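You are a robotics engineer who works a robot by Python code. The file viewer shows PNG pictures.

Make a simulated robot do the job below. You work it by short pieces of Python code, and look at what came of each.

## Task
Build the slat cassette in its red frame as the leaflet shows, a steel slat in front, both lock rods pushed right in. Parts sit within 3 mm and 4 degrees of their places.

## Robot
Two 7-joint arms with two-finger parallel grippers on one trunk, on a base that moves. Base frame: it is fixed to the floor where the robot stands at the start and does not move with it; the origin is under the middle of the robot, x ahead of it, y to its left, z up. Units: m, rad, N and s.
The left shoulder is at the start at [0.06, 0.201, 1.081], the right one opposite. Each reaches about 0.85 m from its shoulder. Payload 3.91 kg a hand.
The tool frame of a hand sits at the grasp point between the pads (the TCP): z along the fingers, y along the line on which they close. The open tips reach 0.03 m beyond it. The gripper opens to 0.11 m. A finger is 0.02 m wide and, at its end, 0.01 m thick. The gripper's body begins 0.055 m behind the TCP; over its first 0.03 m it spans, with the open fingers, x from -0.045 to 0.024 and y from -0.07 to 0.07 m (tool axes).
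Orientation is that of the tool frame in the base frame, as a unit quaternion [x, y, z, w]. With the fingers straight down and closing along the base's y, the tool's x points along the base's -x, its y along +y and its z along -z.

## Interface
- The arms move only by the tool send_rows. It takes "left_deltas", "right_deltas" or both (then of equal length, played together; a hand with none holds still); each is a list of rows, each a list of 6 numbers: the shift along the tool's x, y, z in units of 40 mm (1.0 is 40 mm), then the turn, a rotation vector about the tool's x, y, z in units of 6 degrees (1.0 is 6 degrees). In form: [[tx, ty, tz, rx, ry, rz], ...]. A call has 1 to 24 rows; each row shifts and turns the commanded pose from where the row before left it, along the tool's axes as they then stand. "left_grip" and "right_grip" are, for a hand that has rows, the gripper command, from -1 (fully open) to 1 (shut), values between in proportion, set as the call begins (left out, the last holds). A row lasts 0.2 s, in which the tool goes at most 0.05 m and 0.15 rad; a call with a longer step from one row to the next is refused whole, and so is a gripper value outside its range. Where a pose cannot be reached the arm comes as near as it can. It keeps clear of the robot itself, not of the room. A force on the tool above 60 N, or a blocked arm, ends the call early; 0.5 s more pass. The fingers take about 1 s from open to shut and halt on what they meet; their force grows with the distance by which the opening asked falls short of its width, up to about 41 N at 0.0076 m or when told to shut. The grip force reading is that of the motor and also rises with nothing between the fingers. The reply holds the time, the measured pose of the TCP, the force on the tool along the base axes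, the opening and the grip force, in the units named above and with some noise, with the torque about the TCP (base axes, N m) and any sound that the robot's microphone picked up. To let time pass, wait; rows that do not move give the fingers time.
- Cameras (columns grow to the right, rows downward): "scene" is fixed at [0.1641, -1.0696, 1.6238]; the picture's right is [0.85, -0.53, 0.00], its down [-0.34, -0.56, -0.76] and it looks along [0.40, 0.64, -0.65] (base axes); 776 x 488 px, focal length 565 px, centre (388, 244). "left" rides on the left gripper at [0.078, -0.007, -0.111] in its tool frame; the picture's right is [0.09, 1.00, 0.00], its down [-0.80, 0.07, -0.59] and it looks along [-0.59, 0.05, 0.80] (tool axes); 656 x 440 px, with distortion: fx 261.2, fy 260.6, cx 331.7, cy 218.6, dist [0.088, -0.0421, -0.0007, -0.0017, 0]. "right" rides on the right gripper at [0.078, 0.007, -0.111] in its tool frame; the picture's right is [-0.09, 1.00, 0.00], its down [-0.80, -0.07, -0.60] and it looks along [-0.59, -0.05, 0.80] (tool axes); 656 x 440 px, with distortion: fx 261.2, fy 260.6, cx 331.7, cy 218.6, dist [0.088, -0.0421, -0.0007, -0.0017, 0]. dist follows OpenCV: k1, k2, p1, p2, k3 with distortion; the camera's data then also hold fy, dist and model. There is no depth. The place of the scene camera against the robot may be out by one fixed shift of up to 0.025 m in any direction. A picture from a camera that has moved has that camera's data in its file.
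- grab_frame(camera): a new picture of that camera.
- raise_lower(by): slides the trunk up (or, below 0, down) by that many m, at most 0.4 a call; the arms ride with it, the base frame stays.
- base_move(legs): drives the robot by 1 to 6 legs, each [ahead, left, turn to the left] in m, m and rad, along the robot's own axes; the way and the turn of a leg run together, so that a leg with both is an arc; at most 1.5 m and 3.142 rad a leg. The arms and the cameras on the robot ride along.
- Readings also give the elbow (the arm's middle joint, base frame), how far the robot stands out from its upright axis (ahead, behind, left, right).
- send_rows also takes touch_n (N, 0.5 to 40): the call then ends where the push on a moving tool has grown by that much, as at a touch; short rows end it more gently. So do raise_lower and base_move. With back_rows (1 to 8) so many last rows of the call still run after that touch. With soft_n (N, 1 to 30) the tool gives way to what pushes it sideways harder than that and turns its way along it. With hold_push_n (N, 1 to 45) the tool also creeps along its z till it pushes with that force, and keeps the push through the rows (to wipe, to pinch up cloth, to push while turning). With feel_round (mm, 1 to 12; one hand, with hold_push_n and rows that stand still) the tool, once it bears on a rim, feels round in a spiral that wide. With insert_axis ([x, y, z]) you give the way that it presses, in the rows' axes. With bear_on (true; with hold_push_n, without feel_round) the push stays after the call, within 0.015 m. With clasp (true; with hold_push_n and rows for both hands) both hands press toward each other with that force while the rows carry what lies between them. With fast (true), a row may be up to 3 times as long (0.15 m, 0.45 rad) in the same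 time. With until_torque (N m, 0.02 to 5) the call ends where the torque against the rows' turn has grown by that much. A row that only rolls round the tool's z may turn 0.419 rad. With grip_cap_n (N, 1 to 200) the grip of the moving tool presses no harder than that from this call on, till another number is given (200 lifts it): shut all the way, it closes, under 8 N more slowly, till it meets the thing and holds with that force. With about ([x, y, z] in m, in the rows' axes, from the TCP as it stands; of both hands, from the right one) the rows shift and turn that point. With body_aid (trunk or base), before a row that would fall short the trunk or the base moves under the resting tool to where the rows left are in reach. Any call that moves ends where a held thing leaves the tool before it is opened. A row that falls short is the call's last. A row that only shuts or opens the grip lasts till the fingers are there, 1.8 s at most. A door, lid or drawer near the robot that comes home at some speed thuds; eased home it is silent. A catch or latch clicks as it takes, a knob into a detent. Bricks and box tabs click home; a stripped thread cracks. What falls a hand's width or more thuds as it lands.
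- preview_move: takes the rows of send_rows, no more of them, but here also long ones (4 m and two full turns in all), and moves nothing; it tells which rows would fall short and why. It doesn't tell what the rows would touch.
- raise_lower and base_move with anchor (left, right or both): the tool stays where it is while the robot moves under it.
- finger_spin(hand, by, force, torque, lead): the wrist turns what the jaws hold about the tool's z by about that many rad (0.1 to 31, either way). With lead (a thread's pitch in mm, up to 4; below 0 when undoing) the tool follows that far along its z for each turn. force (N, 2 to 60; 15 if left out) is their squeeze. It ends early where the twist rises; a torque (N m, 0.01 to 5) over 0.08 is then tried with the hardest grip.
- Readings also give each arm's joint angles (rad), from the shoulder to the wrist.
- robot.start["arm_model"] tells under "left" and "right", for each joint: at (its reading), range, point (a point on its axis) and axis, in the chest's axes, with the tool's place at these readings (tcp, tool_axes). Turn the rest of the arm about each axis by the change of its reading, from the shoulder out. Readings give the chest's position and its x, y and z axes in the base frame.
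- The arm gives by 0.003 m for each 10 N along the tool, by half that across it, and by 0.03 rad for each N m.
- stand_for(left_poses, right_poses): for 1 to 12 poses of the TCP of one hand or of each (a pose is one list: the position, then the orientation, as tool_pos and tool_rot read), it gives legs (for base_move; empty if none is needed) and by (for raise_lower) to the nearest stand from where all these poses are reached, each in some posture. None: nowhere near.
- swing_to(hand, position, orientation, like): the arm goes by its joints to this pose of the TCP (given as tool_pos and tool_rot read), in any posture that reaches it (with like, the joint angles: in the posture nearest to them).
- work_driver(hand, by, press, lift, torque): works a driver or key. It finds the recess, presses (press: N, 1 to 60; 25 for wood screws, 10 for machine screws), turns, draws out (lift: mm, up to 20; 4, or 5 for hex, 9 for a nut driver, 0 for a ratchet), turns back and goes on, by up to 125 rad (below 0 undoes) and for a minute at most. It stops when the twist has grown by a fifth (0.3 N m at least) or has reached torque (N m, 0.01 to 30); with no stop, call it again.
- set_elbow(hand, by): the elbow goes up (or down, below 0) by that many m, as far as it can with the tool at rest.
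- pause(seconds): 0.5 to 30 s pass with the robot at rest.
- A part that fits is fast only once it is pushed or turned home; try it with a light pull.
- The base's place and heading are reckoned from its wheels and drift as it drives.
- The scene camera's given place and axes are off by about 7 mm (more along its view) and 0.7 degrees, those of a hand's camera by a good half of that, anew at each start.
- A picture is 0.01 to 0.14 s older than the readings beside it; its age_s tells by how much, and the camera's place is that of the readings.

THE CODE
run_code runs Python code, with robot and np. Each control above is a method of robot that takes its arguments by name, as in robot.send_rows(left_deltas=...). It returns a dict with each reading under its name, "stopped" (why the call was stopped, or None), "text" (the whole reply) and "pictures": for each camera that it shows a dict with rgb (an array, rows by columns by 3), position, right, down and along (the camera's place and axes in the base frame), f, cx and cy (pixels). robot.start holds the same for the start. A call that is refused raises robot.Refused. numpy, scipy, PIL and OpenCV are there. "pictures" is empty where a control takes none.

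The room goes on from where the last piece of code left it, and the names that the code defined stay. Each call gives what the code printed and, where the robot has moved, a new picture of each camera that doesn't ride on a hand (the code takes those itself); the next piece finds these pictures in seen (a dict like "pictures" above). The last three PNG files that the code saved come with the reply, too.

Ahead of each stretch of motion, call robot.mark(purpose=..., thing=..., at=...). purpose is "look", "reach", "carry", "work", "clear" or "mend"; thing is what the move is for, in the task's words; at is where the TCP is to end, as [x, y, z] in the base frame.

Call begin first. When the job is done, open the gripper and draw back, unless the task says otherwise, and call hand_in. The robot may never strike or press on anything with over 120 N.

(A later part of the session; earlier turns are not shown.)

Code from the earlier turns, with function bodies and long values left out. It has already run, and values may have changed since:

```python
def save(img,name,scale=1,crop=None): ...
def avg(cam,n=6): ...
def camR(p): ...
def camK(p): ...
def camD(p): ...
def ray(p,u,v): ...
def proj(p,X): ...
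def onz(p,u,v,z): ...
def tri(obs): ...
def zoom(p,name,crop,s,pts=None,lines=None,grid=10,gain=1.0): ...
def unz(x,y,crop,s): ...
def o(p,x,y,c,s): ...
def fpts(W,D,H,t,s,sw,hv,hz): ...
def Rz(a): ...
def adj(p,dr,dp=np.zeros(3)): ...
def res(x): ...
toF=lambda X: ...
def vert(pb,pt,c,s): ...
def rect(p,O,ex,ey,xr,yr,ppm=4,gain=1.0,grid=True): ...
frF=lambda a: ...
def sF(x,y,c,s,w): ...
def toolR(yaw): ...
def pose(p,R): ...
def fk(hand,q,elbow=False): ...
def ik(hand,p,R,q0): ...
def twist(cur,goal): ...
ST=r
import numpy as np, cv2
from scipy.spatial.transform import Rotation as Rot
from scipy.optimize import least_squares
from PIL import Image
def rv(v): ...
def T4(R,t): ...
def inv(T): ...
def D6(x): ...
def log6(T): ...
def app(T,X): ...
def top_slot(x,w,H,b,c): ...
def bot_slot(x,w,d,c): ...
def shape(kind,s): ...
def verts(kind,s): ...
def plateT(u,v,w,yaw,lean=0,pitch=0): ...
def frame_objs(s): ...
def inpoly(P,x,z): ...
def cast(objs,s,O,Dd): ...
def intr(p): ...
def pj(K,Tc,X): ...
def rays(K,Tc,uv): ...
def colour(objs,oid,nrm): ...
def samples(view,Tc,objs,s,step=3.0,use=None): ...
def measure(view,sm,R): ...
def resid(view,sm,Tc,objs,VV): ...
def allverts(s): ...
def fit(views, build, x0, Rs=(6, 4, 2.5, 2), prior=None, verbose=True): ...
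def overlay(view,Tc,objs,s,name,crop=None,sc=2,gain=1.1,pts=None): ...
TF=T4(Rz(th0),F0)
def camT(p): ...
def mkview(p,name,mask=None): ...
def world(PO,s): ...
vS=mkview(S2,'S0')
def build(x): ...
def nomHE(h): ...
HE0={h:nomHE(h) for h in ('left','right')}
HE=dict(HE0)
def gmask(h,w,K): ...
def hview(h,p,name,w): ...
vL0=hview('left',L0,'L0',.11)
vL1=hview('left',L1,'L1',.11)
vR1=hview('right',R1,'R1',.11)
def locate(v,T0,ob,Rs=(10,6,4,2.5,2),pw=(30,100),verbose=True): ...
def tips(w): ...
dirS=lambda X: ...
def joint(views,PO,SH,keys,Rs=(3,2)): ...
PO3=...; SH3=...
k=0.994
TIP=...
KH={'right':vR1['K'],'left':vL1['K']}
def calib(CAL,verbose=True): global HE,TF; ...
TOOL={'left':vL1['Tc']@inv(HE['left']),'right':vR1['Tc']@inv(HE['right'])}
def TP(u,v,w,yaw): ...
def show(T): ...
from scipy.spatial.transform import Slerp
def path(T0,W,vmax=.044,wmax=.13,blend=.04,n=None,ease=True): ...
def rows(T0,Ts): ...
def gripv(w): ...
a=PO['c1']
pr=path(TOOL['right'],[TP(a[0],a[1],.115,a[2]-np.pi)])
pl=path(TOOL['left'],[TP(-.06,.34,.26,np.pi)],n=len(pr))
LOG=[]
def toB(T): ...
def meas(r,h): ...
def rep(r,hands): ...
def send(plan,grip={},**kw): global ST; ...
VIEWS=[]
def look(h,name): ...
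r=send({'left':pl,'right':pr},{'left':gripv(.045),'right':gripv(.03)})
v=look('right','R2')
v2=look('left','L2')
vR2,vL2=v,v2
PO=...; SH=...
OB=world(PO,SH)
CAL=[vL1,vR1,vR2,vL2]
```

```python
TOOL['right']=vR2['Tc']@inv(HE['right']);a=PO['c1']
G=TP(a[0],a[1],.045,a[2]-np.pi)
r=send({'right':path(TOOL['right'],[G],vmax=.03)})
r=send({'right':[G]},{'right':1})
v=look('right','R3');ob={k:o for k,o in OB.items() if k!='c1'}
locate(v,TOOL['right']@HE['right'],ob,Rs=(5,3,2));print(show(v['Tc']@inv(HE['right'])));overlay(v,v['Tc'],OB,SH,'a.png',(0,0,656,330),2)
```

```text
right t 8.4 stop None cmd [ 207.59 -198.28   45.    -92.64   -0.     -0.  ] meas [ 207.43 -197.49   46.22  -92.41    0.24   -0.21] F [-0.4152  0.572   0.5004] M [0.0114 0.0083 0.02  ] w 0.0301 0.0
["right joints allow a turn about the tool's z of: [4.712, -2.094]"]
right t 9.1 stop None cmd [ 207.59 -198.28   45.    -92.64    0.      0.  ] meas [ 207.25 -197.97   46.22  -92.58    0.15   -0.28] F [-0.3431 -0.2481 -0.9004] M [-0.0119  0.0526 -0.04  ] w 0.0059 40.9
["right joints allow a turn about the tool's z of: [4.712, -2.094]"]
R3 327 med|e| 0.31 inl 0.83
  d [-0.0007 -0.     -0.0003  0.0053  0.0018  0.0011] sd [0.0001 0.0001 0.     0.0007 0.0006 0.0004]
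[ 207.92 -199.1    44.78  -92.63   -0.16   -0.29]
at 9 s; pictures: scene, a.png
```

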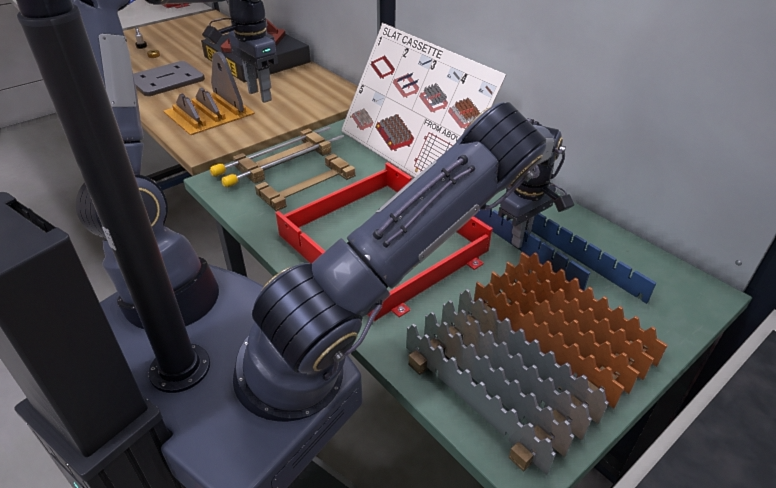

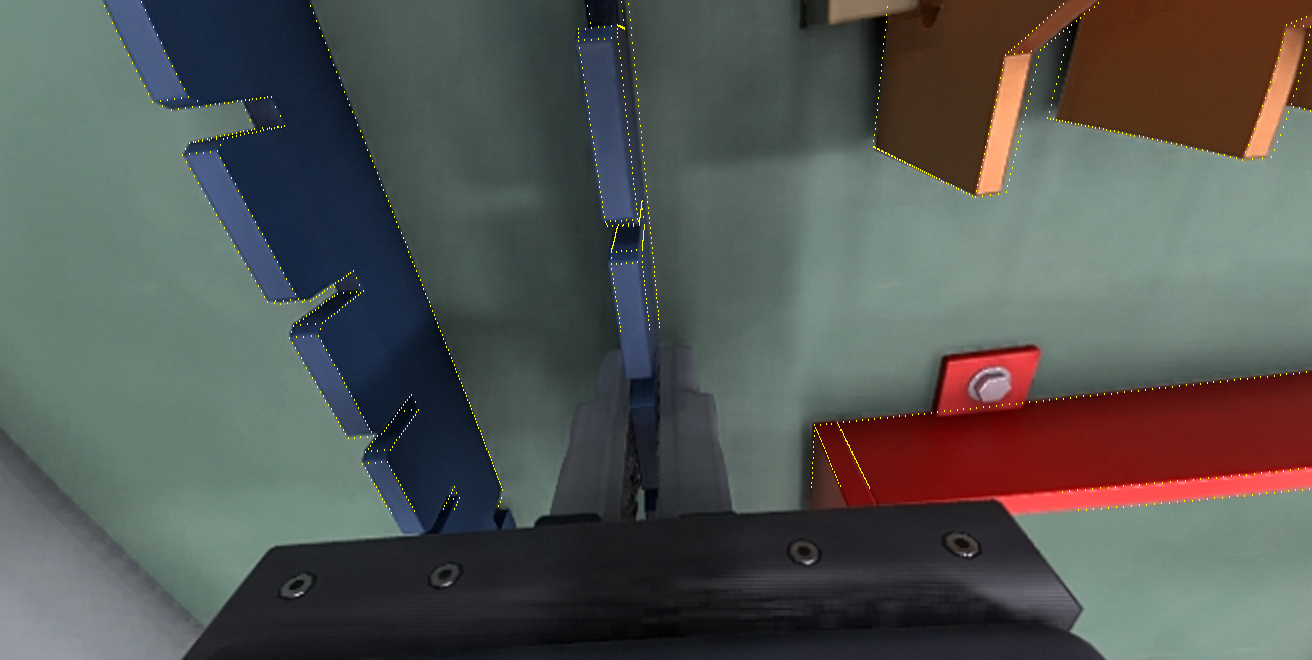

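```python
vR3=v
def fit_held(v,ob,name,kind,Th,T0,h='right',Rs=(5,3,2,2),sig=(.002,.0005,.001,.006,.006,.006),verbose=True):
    # camera pose in F and pose of held part in the tool
    def build(x):
        Tc=T0@D6(x[:6]);return [(Tc,{**ob,name:(kind,Tc@inv(HE[h])@Th@D6(x[6:]))})],SH
    x,sd=fit([v],build,np.zeros(12),Rs=Rs,prior=lambda x:np.r_[x[:3]*60,x[3:6]*40,.5*x[6:]/np.array(sig)],verbose=verbose)
    if verbose: print('  cam',x[:6],'sd',sd[:6],'\n  held',x[6:],'sd',sd[6:])
    return v['Tc']@inv(HE[h]),Th@D6(x[6:])
def showP(T): return np.r_[T[:3,3]*1000,np.degrees([np.arctan2(T[1,0],T[0,0]),T[2,0],T[2,1]])].round(2)
Th=inv(vR3['Tc']@inv(HE['right']))@OB['c1'][1]
Tt,Th=fit_held(vR3,ob,'c1','comb',Th,vR3['Tc']);print(show(Tt),showP(Tt@Th),Th)
TOOL['right']=Tt
target=lambda Tp,Th:Tp@inv(Th)
H1=target(plateT(0,.075,.059+.008,0),Th)
W=[T4(Tt[:3,:3],Tt[:3,3]+[0,0,.10]),TP(.07,-.085,.155,np.radians(-138)),T4(H1[:3,:3],H1[:3,3]+[0,0,.03]),H1]
pr=path(Tt,W,vmax=.04,wmax=.12,blend=.025);print(len(pr),robot.preview_move(right_deltas=rows(Tt,pr))['text'])
for T in pr: print(show(T),app(T@Th,[[.165,0,0],[-.165,0,0]]).ravel().round(3))
```

```text
R3 385 med|e| 0.28 inl 0.85
  cam [-0.      0.      0.      0.0002  0.0002  0.0001] sd [0.0001 0.0001 0.     0.0007 0.0006 0.0004] 
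  held [ 0.     -0.0006 -0.0005  0.0055 -0.0013  0.0022] sd [0.0004 0.0002 0.0008 0.002  0.005  0.0026]
[ 207.93 -199.1    44.77  -92.63   -0.17   -0.3 ] [ 208.17 -198.31   -0.53   87.49    0.06    0.37] [[-1.      0.002   0.0064 -0.001 ]
 [ 0.002   1.     -0.0038 -0.0003]
 [-0.0064 -0.0038 -1.      0.0453]
 [ 0.      0.      0.      1.    ]]
18 every row is in reach
[ 207.93 -199.1    65.75  -92.63   -0.17   -0.3 ] [ 0.215 -0.033  0.021  0.201 -0.363  0.02 ]
[ 207.93 -199.1   103.9   -92.63   -0.17   -0.3 ] [ 0.215 -0.033  0.059  0.201 -0.363  0.058]
[ 205.33 -196.95  137.26  -93.48   -0.17   -0.29] [ 0.215 -0.031  0.092  0.196 -0.361  0.092]
[ 189.42 -183.79  146.14  -98.72   -0.16   -0.25] [ 0.214 -0.02   0.101  0.165 -0.346  0.101]
[ 169.48 -167.3   147.62 -105.28   -0.15   -0.2 ] [ 0.213 -0.007  0.103  0.127 -0.326  0.102]
[ 149.55 -150.81  149.1  -111.83   -0.13   -0.16] [ 0.211  0.003  0.104  0.089 -0.303  0.103]
[ 129.62 -134.32  150.58 -118.39   -0.1    -0.11] [ 0.208  0.012  0.106  0.052 -0.279  0.105]
[ 109.68 -117.83  152.06 -124.95   -0.07   -0.07] [ 0.205  0.018  0.108  0.016 -0.253  0.106]
[  89.75 -101.34  153.53 -131.5    -0.04   -0.03] [ 0.2    0.023  0.109 -0.018 -0.225  0.107]
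[  71.32  -83.41  154.43 -138.06   -0.01   -0.01] [ 0.195  0.028  0.11  -0.05  -0.193  0.108]
[  58.88  -59.78  153.   -144.62   -0.05   -0.05] [ 0.194  0.036  0.109 -0.074 -0.155  0.107]
[  47.87  -34.79  151.02 -151.18   -0.1    -0.1 ] [ 0.193  0.045  0.106 -0.096 -0.114  0.105]
[  36.85   -9.8   149.05 -157.73   -0.15   -0.13] [ 0.19   0.053  0.104 -0.115 -0.073  0.103]
[  25.83   15.18  147.07 -164.29   -0.21   -0.17] [ 0.186  0.06   0.102 -0.132 -0.03   0.101]
[  14.82   40.17  145.09 -170.85   -0.28   -0.19] [ 0.179  0.066  0.1   -0.147  0.013  0.1  ]
[   4.05   64.6   142.29 -177.26   -0.34   -0.21] [ 0.17   0.072  0.097 -0.16   0.056  0.097]
[  -0.45   74.8   126.54 -179.93   -0.37   -0.22] [ 0.165  0.075  0.081 -0.165  0.074  0.081]
[ -0.75  75.49 112.29 179.88  -0.37  -0.22] [ 0.165  0.075  0.067 -0.165  0.075  0.067]
at 9 s; pictures: scene
```

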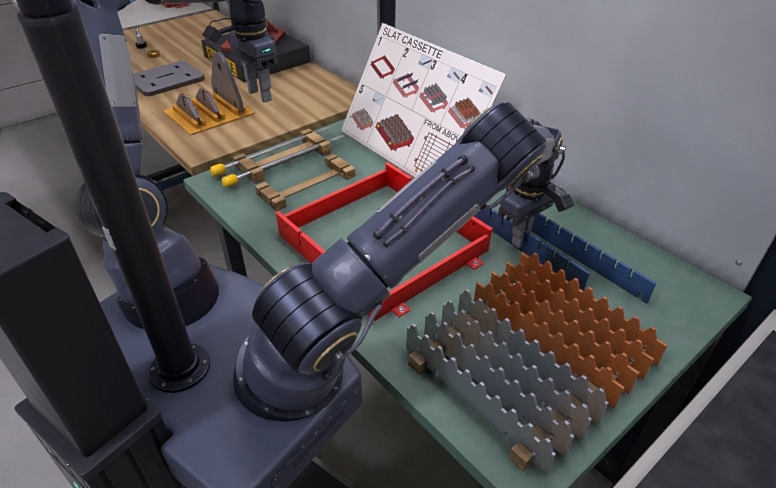

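```python
H1=target(plateT(0,.075,.059+.012,0),Th);W[-1]=H1;W[-2]=T4(H1[:3,:3],H1[:3,3]+[0,0,.028])
pr=path(Tt,W,vmax=.04,wmax=.12,blend=.025)
robot.mark(purpose='carry',thing='blue bearer comb',at=toB(target(plateT(0,.075,.01,0),Th)))
r=send({'right':pr})
v=look('right','R4');vR4=v
Tt,Th2=fit_held(v,ob,'c1','comb',Th,TOOL['right']@HE['right'],Rs=(8,5,3,2));print(show(Tt),showP(Tt@Th2))
overlay(v,v['Tc'],v['objs'],SH,'a.png',None,2)
vl=look('left','L3');overlay(vl,vL2['Tc'],v['objs'],SH,'b.png',(0,0,330,290),4)
```

```text
right t 10.5 stop stopped in row 5 (right hand): the held thing left the tool; the commanded pose is now the measured one cmd [ 199.09 -191.2   143.92  -94.6     0.31   -0.3 ] meas [ 199.09 -191.2   143.92  -94.6     0.31   -0.3 ] F [-0.5295  0.4895  0.0003] M [-0.0079 -0.0494 -0.0201] w 0.0001 31.8
["right joints allow a turn about the tool's z of: [4.712, -2.094]", 'stopped in row 5 (right hand): the held thing left the tool; the commanded pose is now the measured one']
R4 447 med|e| 0.19 inl 0.89
  cam [-0.0005 -0.0015  0.0001  0.0021  0.0023  0.0043] sd [0.0002 0.0002 0.0001 0.0008 0.0005 0.0004] 
  held [-0.0019  0.0006  0.0001 -0.0116 -0.      0.0081] sd [0.0003 0.0002 0.001  0.0037 0.0059 0.0042]
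[ 199.08 -192.65  142.8   -94.72    0.04   -0.38] [ 198.8  -193.74   97.62   85.85   -0.01   -0.52]
at 10 s; pictures: scene, a.png, b.png
```

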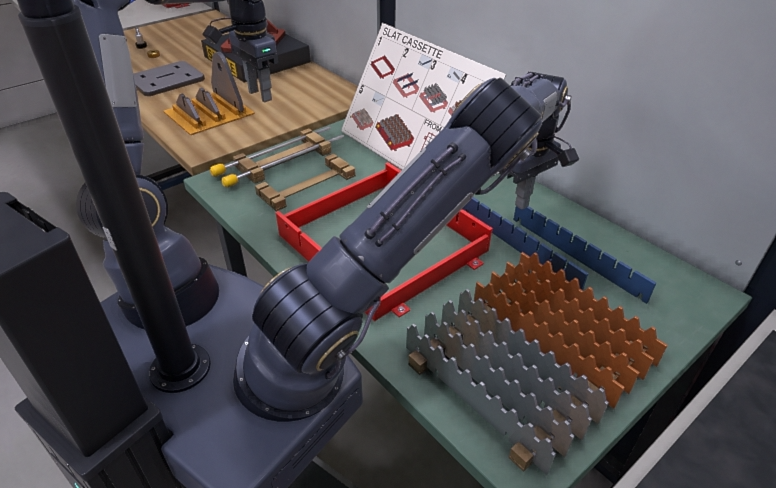

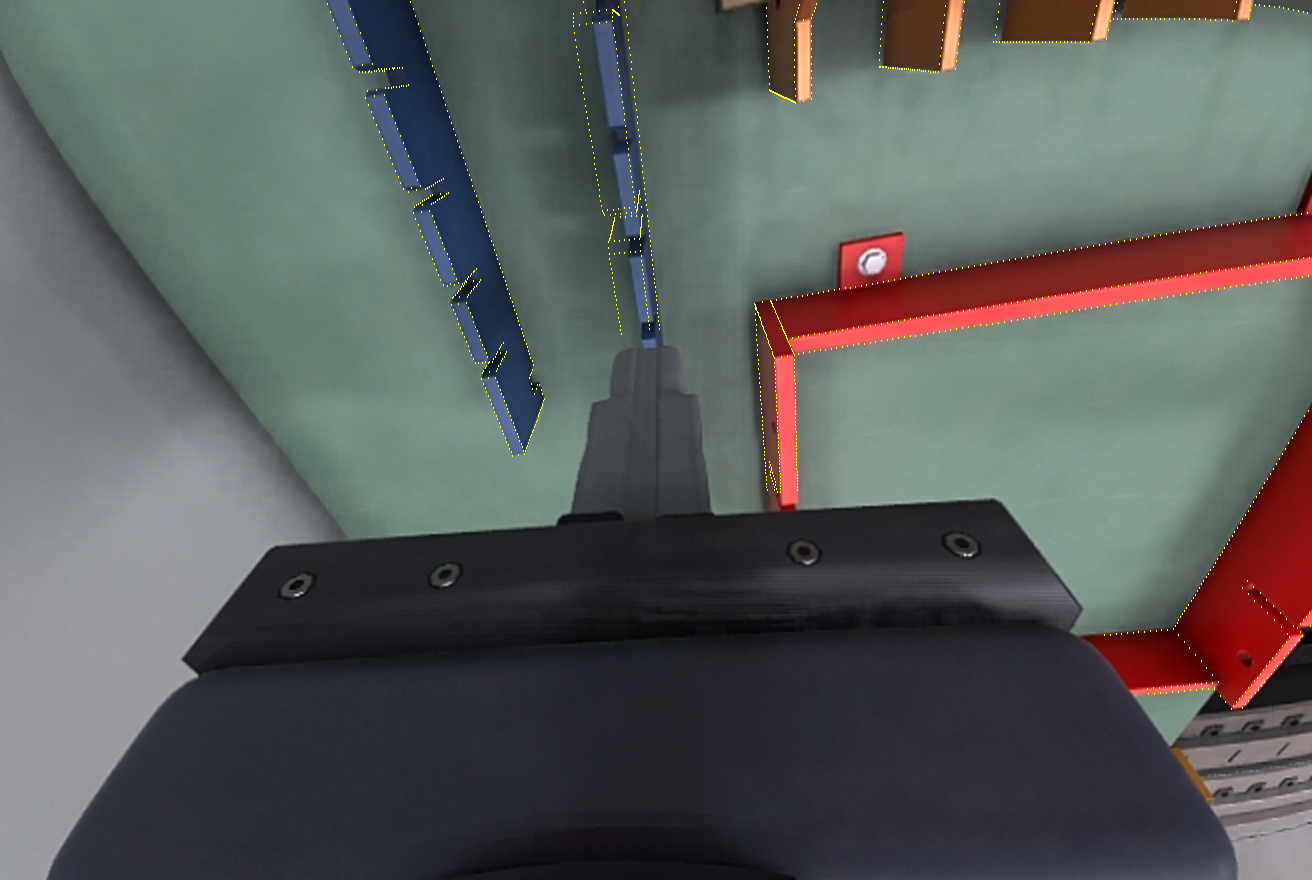

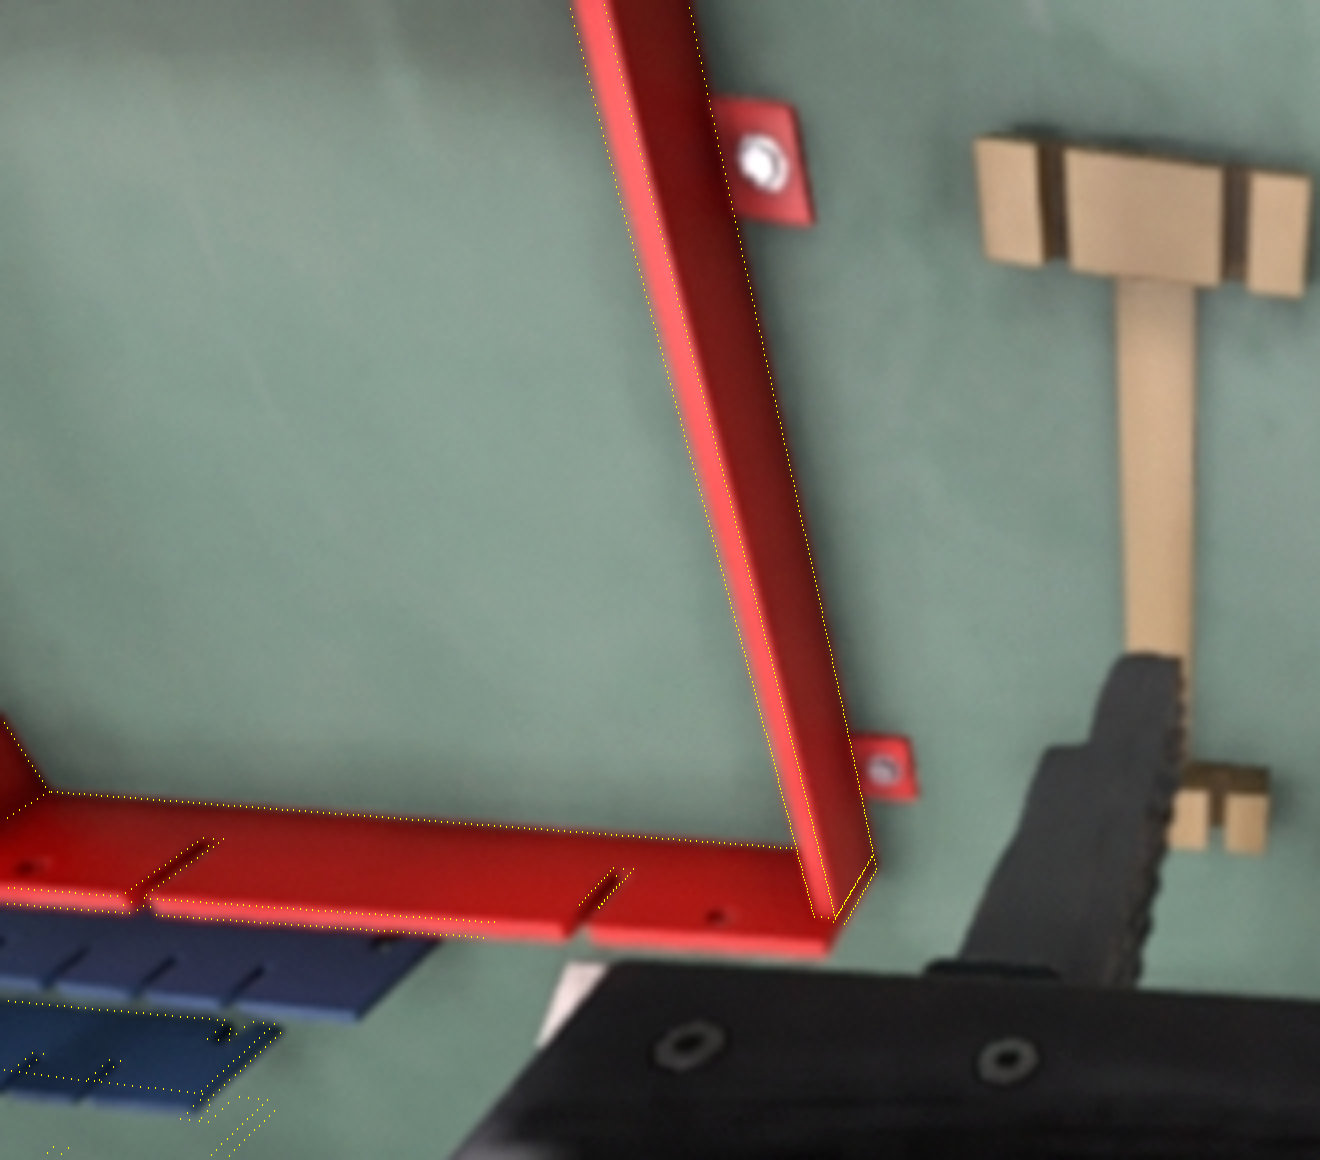

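```python
for r_ in LOG[-2:]: print(r_['text'],'\n')
def fit_parts(views,T0s,ob,names,Rs=(5,3,2),sig=(.004,.004,.002,.03,.02,.02),verbose=True,campw=(60,40)):
    n=6*len(views)
    def build(x):
        o2=dict(ob)
        for i,k in enumerate(names): o2[k]=(ob[k][0],ob[k][1]@D6(x[n+6*i:n+6*i+6]))
        return [(T0s[i]@D6(x[6*i:6*i+6]),o2) for i in range(len(views))],SH
    w=np.r_[np.tile([campw[0]]*3+[campw[1]]*3,len(views)),np.tile(.5/np.array(sig),len(names))]
    x,sd=fit(views,build,np.zeros(n+6*len(names)),Rs=Rs,prior=lambda x:x*w,verbose=verbose);o2=build(x)[0][0][1]
    if verbose:
        for i,k in enumerate(names): print(k,showP(o2[k][1]),'sd',(sd[n+6*i:n+6*i+6]*1000).round(1))
    return o2
print(showP(OB['c1'][1]))
o2=fit_parts([vR4,vl],[vR4['Tc'],vL2['Tc']],OB,['c1'])
zoom(vR4,'a.png',(250,0,400,270),5,gain=1.5);zoom(vR3,'b.png',(250,100,400,270),8,gain=1.8)
```

```text
clock: 9.1
left_tool_pos: [0.503, 0.0512, 1.1065]
left_tool_rot: [-0.082, 0.997, -0.003, -0.001]
left_ft_force: [0.1, 0.4, -0.3]
left_mean force: [0.24, 0.22, 0.12]
left_wrist_torque: [0.0, -0.01, 0.0]
left_gripper_width: 0.0449
left_grip_force: 0.0
left_joint angles: [-0.065, 0.353, -0.206, 1.41, -0.281, 1.349, -0.302]
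left_elbow: [0.2282, -0.0862, 1.381]
right_tool_pos: [0.853, -0.4399, 0.8927]
right_tool_rot: [0.746, -0.666, 0.003, 0.001]
right_ft_force: [-0.3, -0.3, -0.9]
right_mean force: [-0.1, 0.12, 0.0]
right_wrist_torque: [-0.02, 0.05, -0.04]
right_gripper_width: 0.0059
right_grip_force: 40.9
right_joint angles: [0.169, 0.991, 0.161, 1.082, -0.553, 1.107, -1.114]
right_elbow: [0.6142, -0.5885, 1.2399]
right joints allow a turn about the tool's z of: [4.712, -2.094]
trunk travel left (down, up): [-0.525, 0.065]
robot x, y, heading: [0.1798, -0.4336, 0.397]
stands out: [0.677, 0.287, 0.384, 0.38]
chest position: [0.1844, -0.4317, 1.0806]
chest axes: [[0.9233, 0.3841, -0.0023], [-0.3841, 0.9233, -0.0001], [0.0021, 0.001, 1.0]] 

clock: 10.5
left_tool_pos: [0.505, 0.0504, 1.1076]
left_tool_rot: [-0.081, 0.997, -0.003, -0.001]
left_ft_force: [0.3, -0.7, 0.1]
left_wrist_torque: [0.02, 0.04, 0.02]
left_gripper_width: 0.0449
left_grip_force: 0.0
left_joint angles: [-0.066, 0.351, -0.206, 1.41, -0.281, 1.353, -0.3]
left_elbow: [0.2262, -0.0859, 1.3847]
right_tool_pos: [0.8439, -0.4344, 0.9904]
right_tool_rot: [0.734, -0.679, 0.004, 0.0]
right_ft_force: [-0.6, 0.4, 0.0]
right_wrist_torque: [0.0, -0.05, -0.02]
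right_gripper_width: 0.0001
right_grip_force: 31.8
right_joint angles: [0.122, 0.843, 0.215, 1.063, -0.539, 1.292, -1.07]
right_elbow: [0.5873, -0.5991, 1.282]
right joints allow a turn about the tool's z of: [4.712, -2.094]
trunk travel left (down, up): [-0.525, 0.065]
robot x, y, heading: [0.1798, -0.4336, 0.397]
stands out: [0.67, 0.287, 0.384, 0.378]
chest position: [0.1846, -0.4318, 1.0802]
chest axes: [[0.9233, 0.3841, -0.0025], [-0.3841, 0.9233, 0.0], [0.0024, 0.0009, 1.0]]
stopped in row 5 (right hand): the held thing left the tool; the commanded pose is now the measured one 

[ 207.59 -198.28    0.     87.36    0.      0.05]
R4 486 med|e| 0.17 inl 0.92
L3 276 med|e| 0.08 inl 0.92
c1 [ 203.32 -197.55   -0.52   87.17    0.15    0.26] sd [0.3 0.1 0.4 2.6 4.5 1.7]
at 10 s; pictures: a.png, b.png
```

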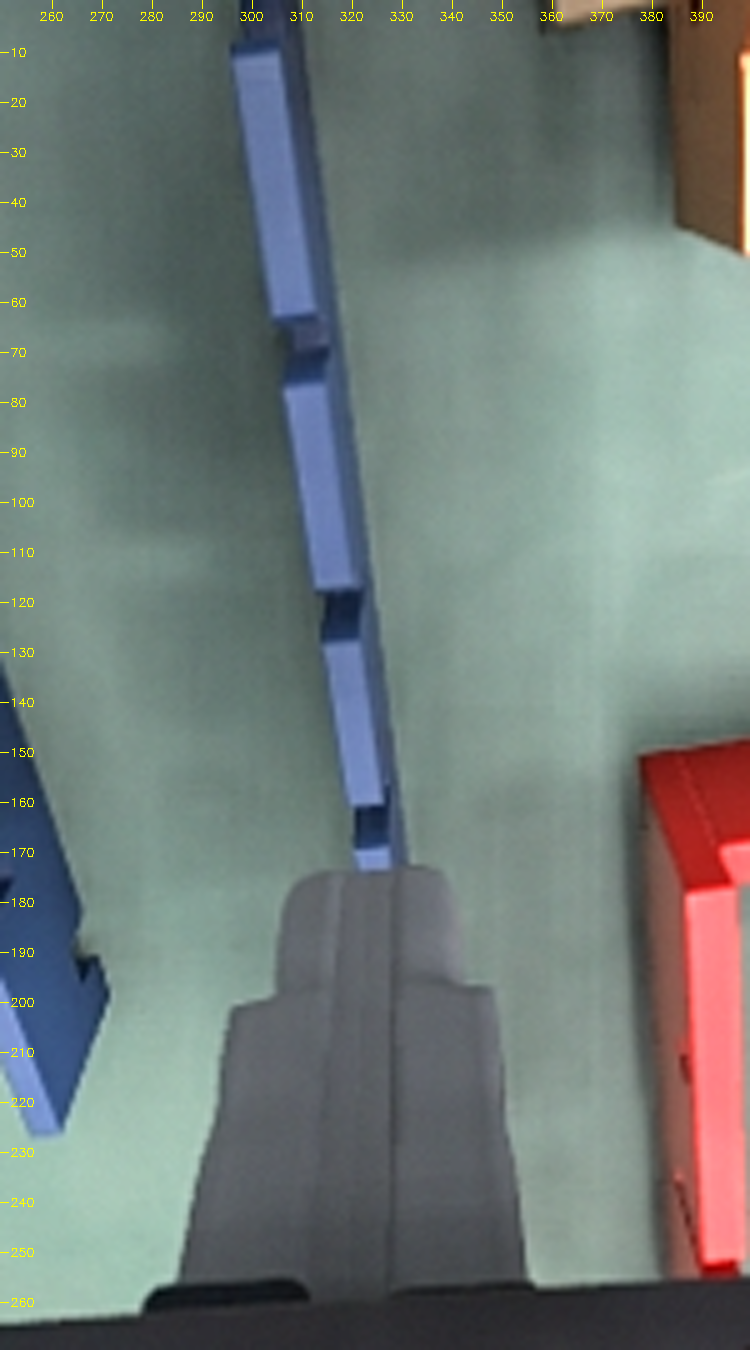

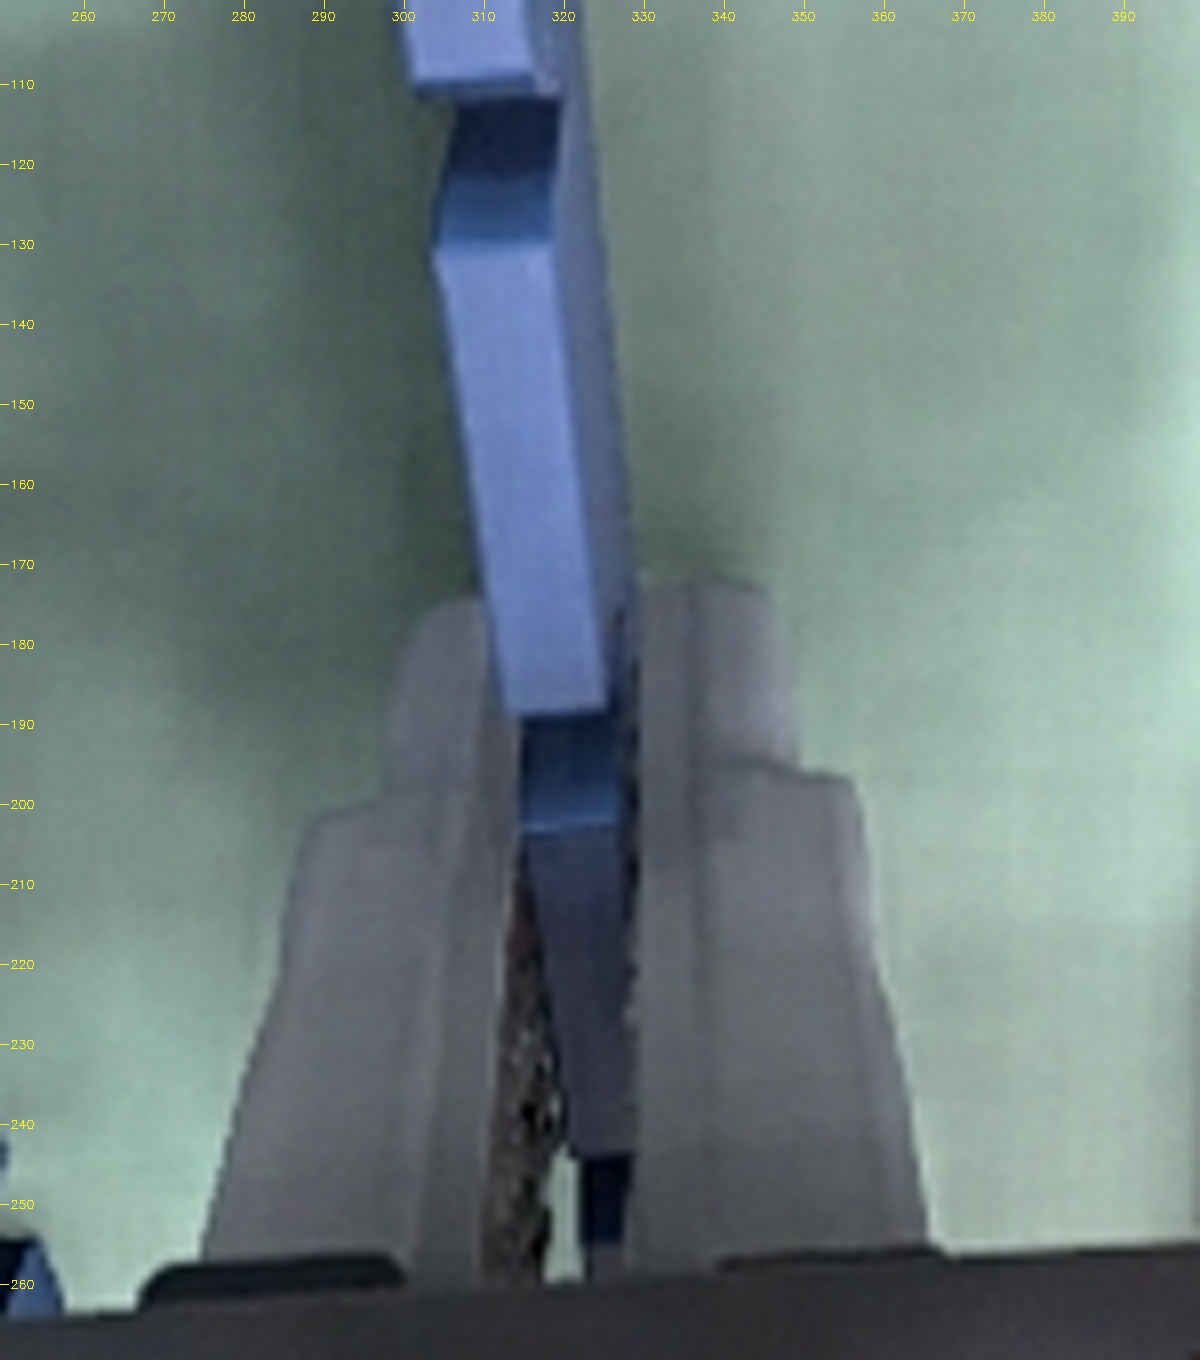

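```python
Tc1=o2['c1'][1];yaw=np.arctan2(Tc1[1,0],Tc1[0,0]);OB['c1']=('comb',plateT(Tc1[0,3],Tc1[1,3],0,yaw))
TOOL['right']=vR4['Tc']@inv(HE['right'])
G=TP(Tc1[0,3],Tc1[1,3]+.0008,.038,yaw-np.pi)
robot.mark(purpose='mend',thing='blue bearer comb',at=toB(G))
r=send({'right':path(TOOL['right'],[T4(G[:3,:3],G[:3,3]+[0,0,.07]),G],vmax=.022,blend=.015)},{'right':gripv(.03)})
r=send({'right':[G]},{'right':1})
v=look('right','R5');vR5=v
Tt,Th=fit_held(v,ob,'c1','comb',inv(G)@OB['c1'][1],G@HE['right']);print(show(Tt),showP(Tt@Th),Th[:3,3])
up=lambda T,d:T4(T[:3,:3],T[:3,3]+[0,0,d])
r=send({'right':[up(G,.002),up(G,.005),up(G,.008),up(G,.008),up(G,.008)]});print(r.get('right_mean force'))
v=look('right','R6');vR6=v
Tt2,Th2=fit_held(v,ob,'c1','comb',Th,up(Tt,.007)@HE['right'],Rs=(8,5,3,2),sig=(.002,.0005,.005,.006,.02,.006));print(show(Tt2),showP(Tt2@Th2),Th2[:3,3])
Image.fromarray(np.hstack([overlay(a,a['Tc'],a['objs'],SH,None,(230,0,420,270),4,1.4) for a in (vR5,vR6)])).save('a.png')
```

```text
right t 12.3 stop None cmd [ 203.32 -196.75   38.    -92.83    0.      0.  ] meas [ 203.54 -195.24   40.82  -92.9     0.42   -0.06] F [ 0.3952 -0.0626 -0.3999] M [-0.0047 -0.0297  0.03  ] w 0.0302 0.0
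["right joints allow a turn about the tool's z of: [4.712, -2.094]"]
right t 13.2 stop None cmd [ 203.32 -196.75   38.    -92.83    0.      0.  ] meas [ 201.84 -194.46   39.62  -92.9     0.24   -0.21] F [-0.7542 -0.2847 -0.1006] M [ 0.0261  0.0364 -0.02  ] w 0.0059 41.0
["right joints allow a turn about the tool's z of: [4.712, -2.094]"]
R5 370 med|e| 0.27 inl 0.88
  cam [-0.0006  0.0012 -0.0005  0.0024  0.0004  0.003 ] sd [0.0001 0.0001 0.     0.0007 0.0005 0.0004] 
  held [-0.0008 -0.0003 -0.0005  0.0023 -0.0004  0.0018] sd [0.0003 0.0002 0.0007 0.0021 0.005  0.0026]
[ 203.9  -196.41   38.86  -92.95   -0.14   -0.12] [ 204.06 -198.14    0.39   87.15   -0.1     0.27] [ 0.0016 -0.0003  0.0385]
right t 14.5 stop None cmd [ 203.32 -196.75   46.    -92.83    0.      0.  ] meas [ 203.57 -195.05   46.92  -92.9     0.33   -0.14] F [-0.3049 -0.6527 -6.8008] M [-0.0047 -0.0296 -0.    ] w 0.0059 41.3
["right joints allow a turn about the tool's z of: [4.712, -2.094]"]
[0.06, 0.04, -7.11]
R6 380 med|e| 0.16 inl 0.95
  cam [ 0.0011  0.0001 -0.001  -0.0023 -0.0039 -0.0026] sd [0.0001 0.0001 0.     0.0006 0.0005 0.0003] 
  held [ 0.0007 -0.0002 -0.0028  0.0008  0.0005  0.0003] sd [0.0004 0.0002 0.0006 0.0019 0.0086 0.0026]
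[ 203.28 -196.57   46.94  -92.96    0.15   -0.03] [ 203.87 -197.6     5.66   87.16   -0.03    0.03] [ 0.001  -0.0005  0.0413]
at 14 s; pictures: scene, a.png
```

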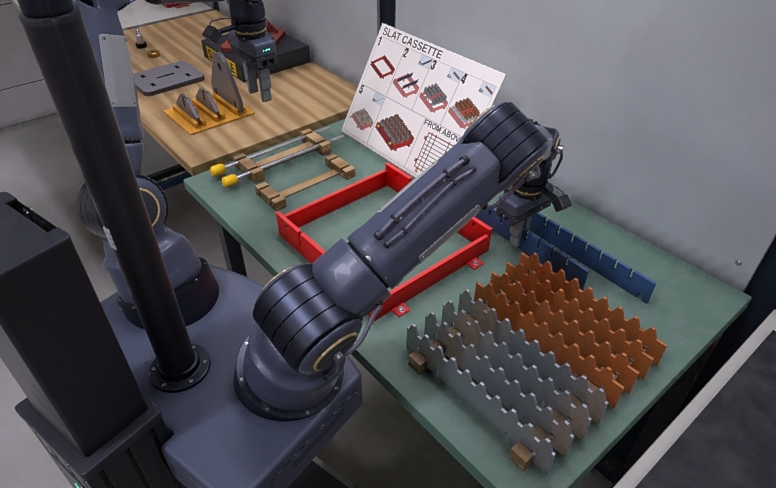

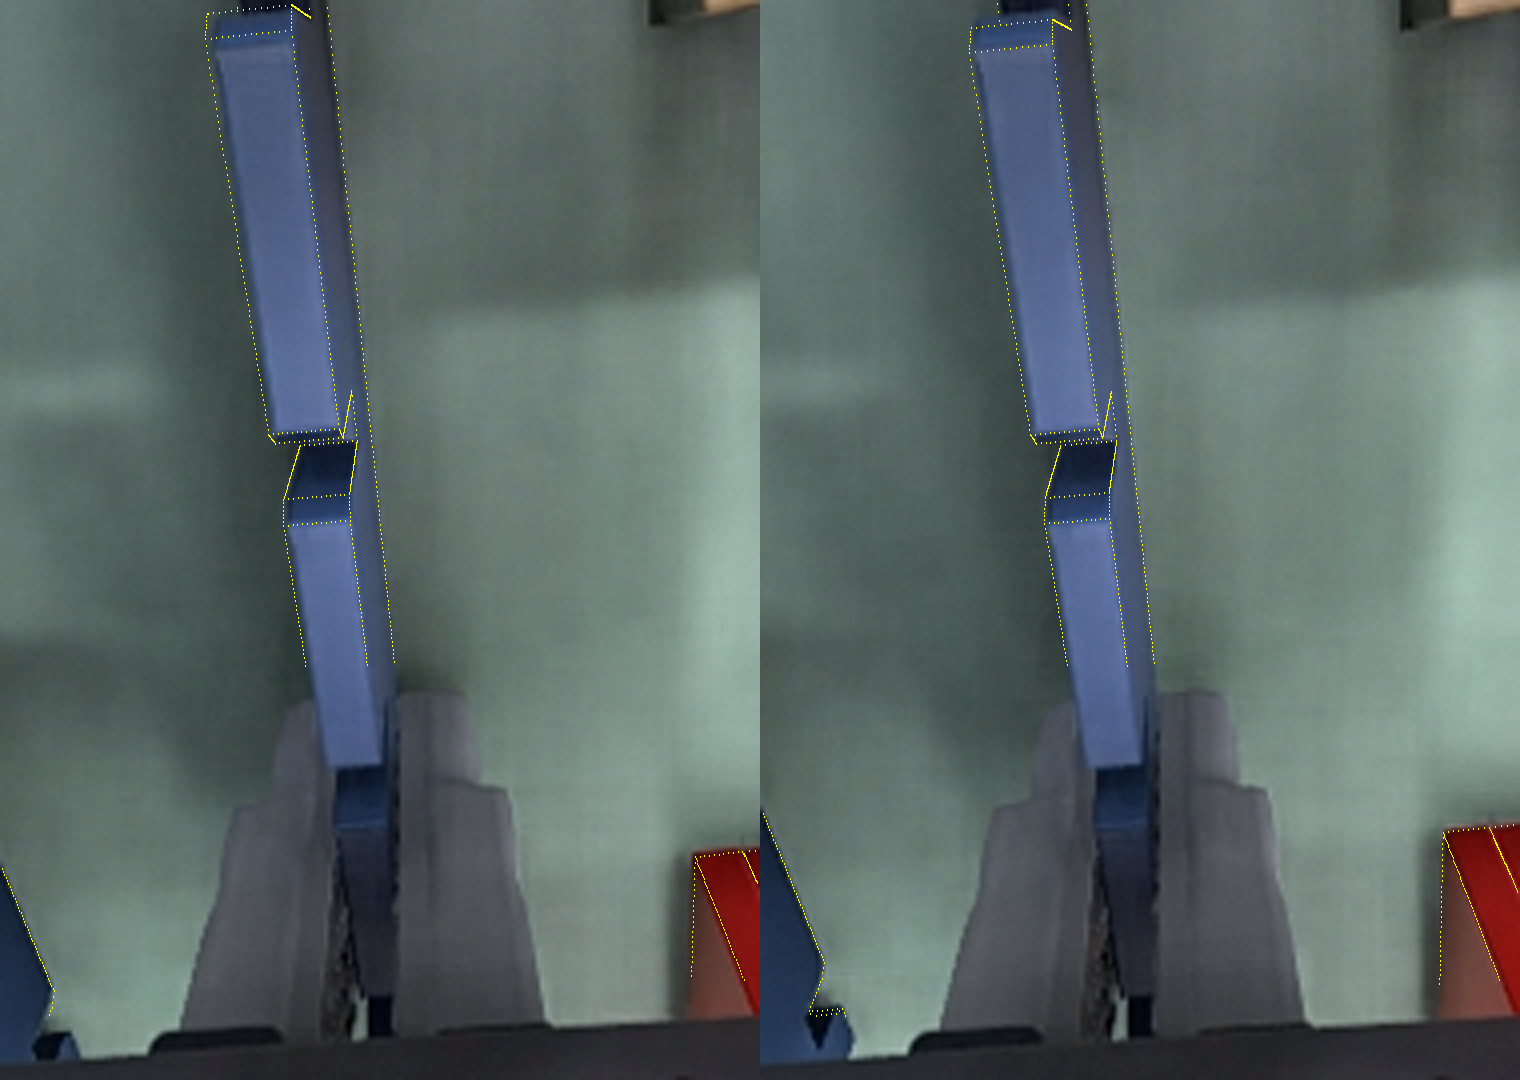

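```python
def path2(T0,W,vmax=.04,wmax=.11,blend=.03,ramp=3,n=None):
    fine=path(T0,W,vmax,wmax,blend,n=400,ease=False);fine=[T0]+fine
    Ts=[T0]+list(W);tot=sum(max(np.linalg.norm(b[:3,3]-a[:3,3])/vmax,np.linalg.norm(log6(inv(a)@b)[3:])/wmax,1e-4) for a,b in zip(Ts,Ts[1:]))
    m=1
    while True:
        w=np.array([min(1,(i+1)/(ramp+1),(m-i)/(ramp+1)) for i in range(m)])
        if (w.sum()>=tot and n is None) or m==n: break
        m+=1
    c=np.cumsum(w)/w.sum()*400;out=[]
    for a in c:
        i=min(int(a),399);out.append(fine[i]@D6(log6(inv(fine[i])@fine[i+1])*(a-i)))
    out[-1]=W[-1].copy();return out
Th=inv(TP(203.9e-3,-196.41e-3,38.86e-3,np.radians(-92.95)))@plateT(.2039,-.1977,0,np.radians(87.1));print(Th)
TOOL['right']=TP(.2035,-.1965,.0469,np.radians(-92.95))
robot.mark(purpose='carry',thing='blue bearer comb',at=toB(target(plateT(0,.075,.01,0),Th)))
pr=path2(TOOL['right'],[up(TOOL['right'],.083)],vmax=.02);print(len(pr))
r=send({'right':pr})
v=look('right','R7');vR7=v
Image.fromarray(np.hstack([cv2.resize(np.clip(a['rgb'][0:270,260:380]*1.4,0,255).astype(np.uint8),None,fx=4,fy=4,interpolation=cv2.INTER_CUBIC) for a in (vR5,vR6,vR7)])).save('a.png')
```

```text
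[[-1.      0.0009  0.      0.0013]
 [ 0.0009  1.      0.     -0.0001]
 [ 0.      0.     -1.      0.0389]
 [ 0.      0.      0.      1.    ]]
8
right t 16.4 stop None cmd [ 203.5  -196.5   129.9   -92.95    0.      0.  ] meas [ 204.31 -194.05  130.82  -92.9     0.33   -0.14] F [ 0.1176  0.0907 -7.3999] M [ 0.0083 -0.0114 -0.02  ] w 0.0059 41.1
["right joints allow a turn about the tool's z of: [4.712, -2.094]"]
at 16 s; pictures: scene, a.png
```

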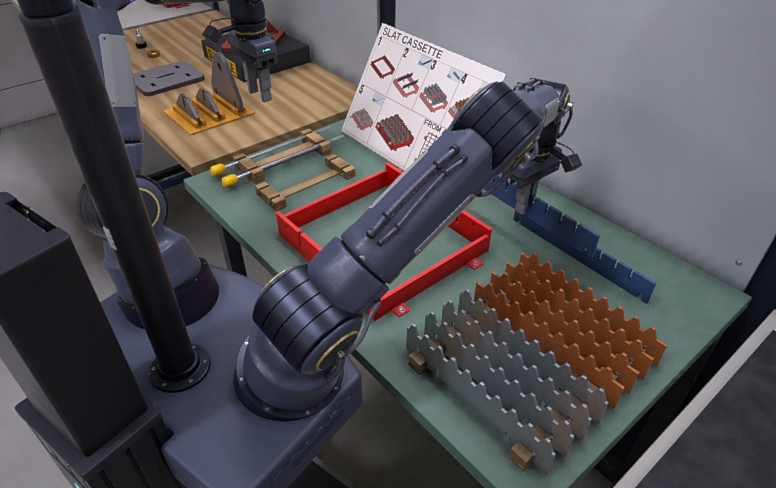

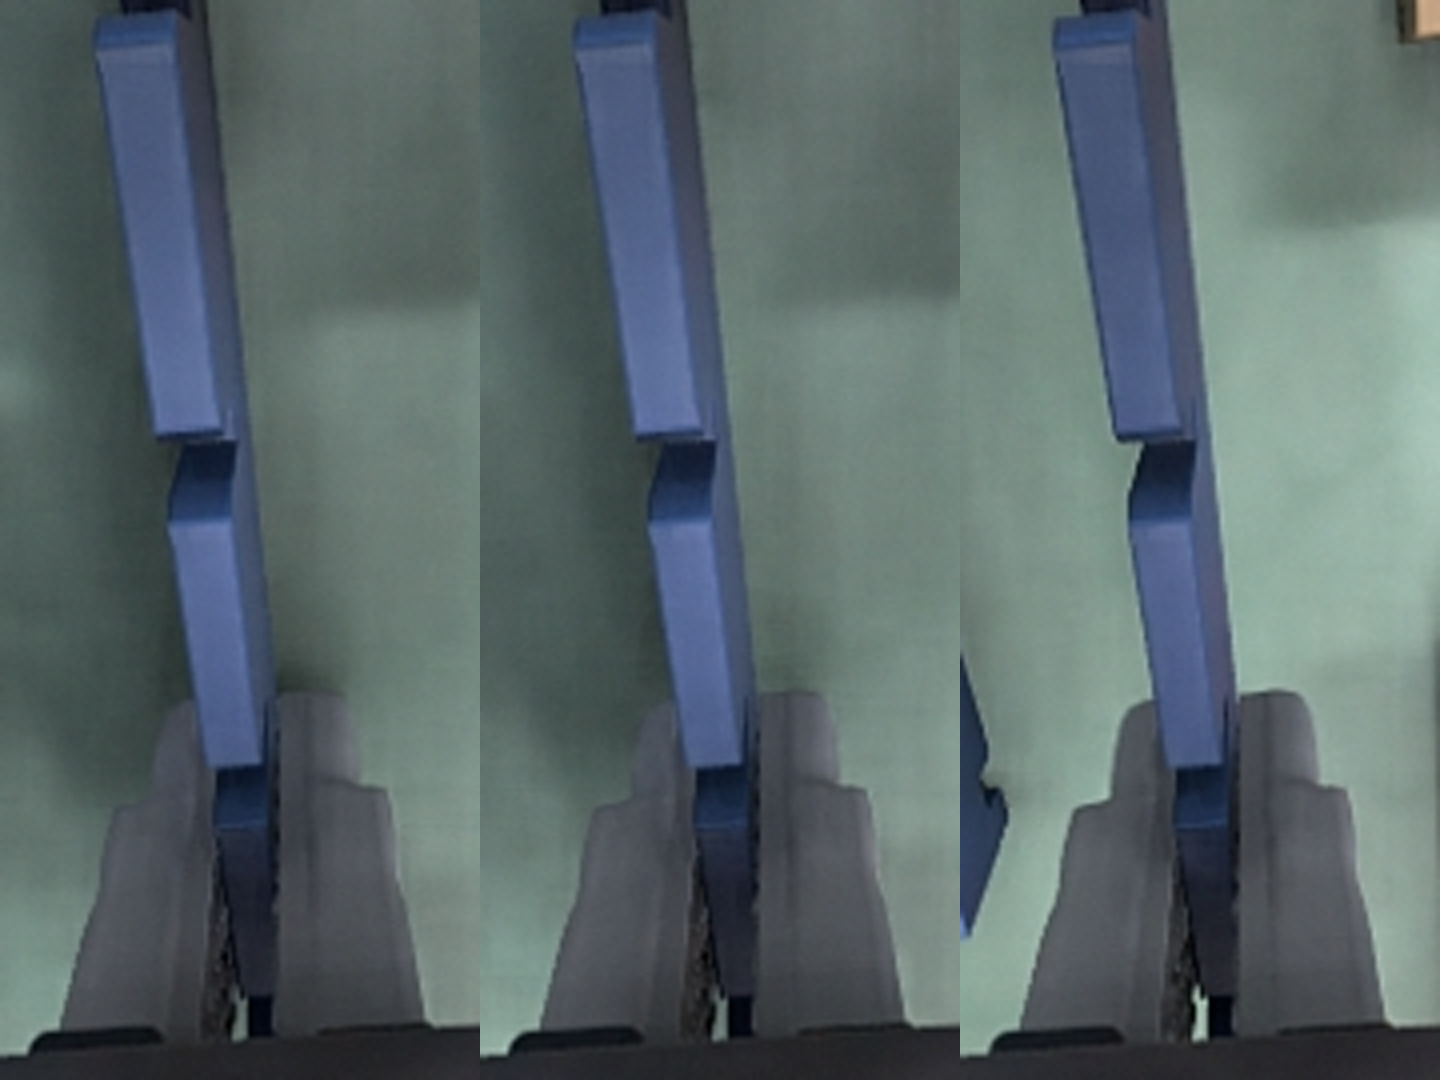

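```python
H1=target(plateT(0,.075,.059+.011,0),Th)
W=[TP(.075,-.085,.142,np.radians(-138)),up(H1,.022),H1]
pr=path2(TOOL['right'],W,vmax=.04,wmax=.12,blend=.025,ramp=2);print(len(pr))
r=send({'right':pr})
v=look('right','R8');vR8=v
HS=(.001,.0004,.0004,.004,.003,.004)
Tt,Th2=fit_held(v,ob,'c1','comb',Th,TOOL['right']@HE['right'],Rs=(8,5,3,2),sig=HS);print(show(Tt),showP(Tt@Th2))
overlay(v,v['Tc'],v['objs'],SH,'a.png',None,2)
vl=look('left','L4');overlay(vl,vL2['Tc'],v['objs'],SH,'b.png',(0,0,330,290),4)
```

```text
16
right t 20.1 stop None cmd [  1.29  75.07 108.86 179.95   0.     0.  ] meas [  -1.37   77.56  108.52 -179.31    0.48    0.03] F [-0.365   0.8758 -6.7992] M [-0.0063 -0.0395  0.01  ] w 0.0059 41.0
["right joints allow a turn about the tool's z of: [2.793, -4.363]"]
R8 330 med|e| 0.18 inl 0.88
  cam [ 0.0016 -0.0045  0.0001 -0.0071  0.0054 -0.0104] sd [0.0004 0.0004 0.0003 0.0009 0.0012 0.0009] 
  held [ 0.     -0.0004 -0.0006 -0.0029 -0.0021  0.0012] sd [0.0002 0.0001 0.0003 0.0016 0.0028 0.0019]
[  -1.25   77.64  106.64 -179.39    0.4    -0.14] [-2.26 77.04 67.14  0.73  0.51 -0.31]
at 20 s; pictures: scene, a.png, b.png
```

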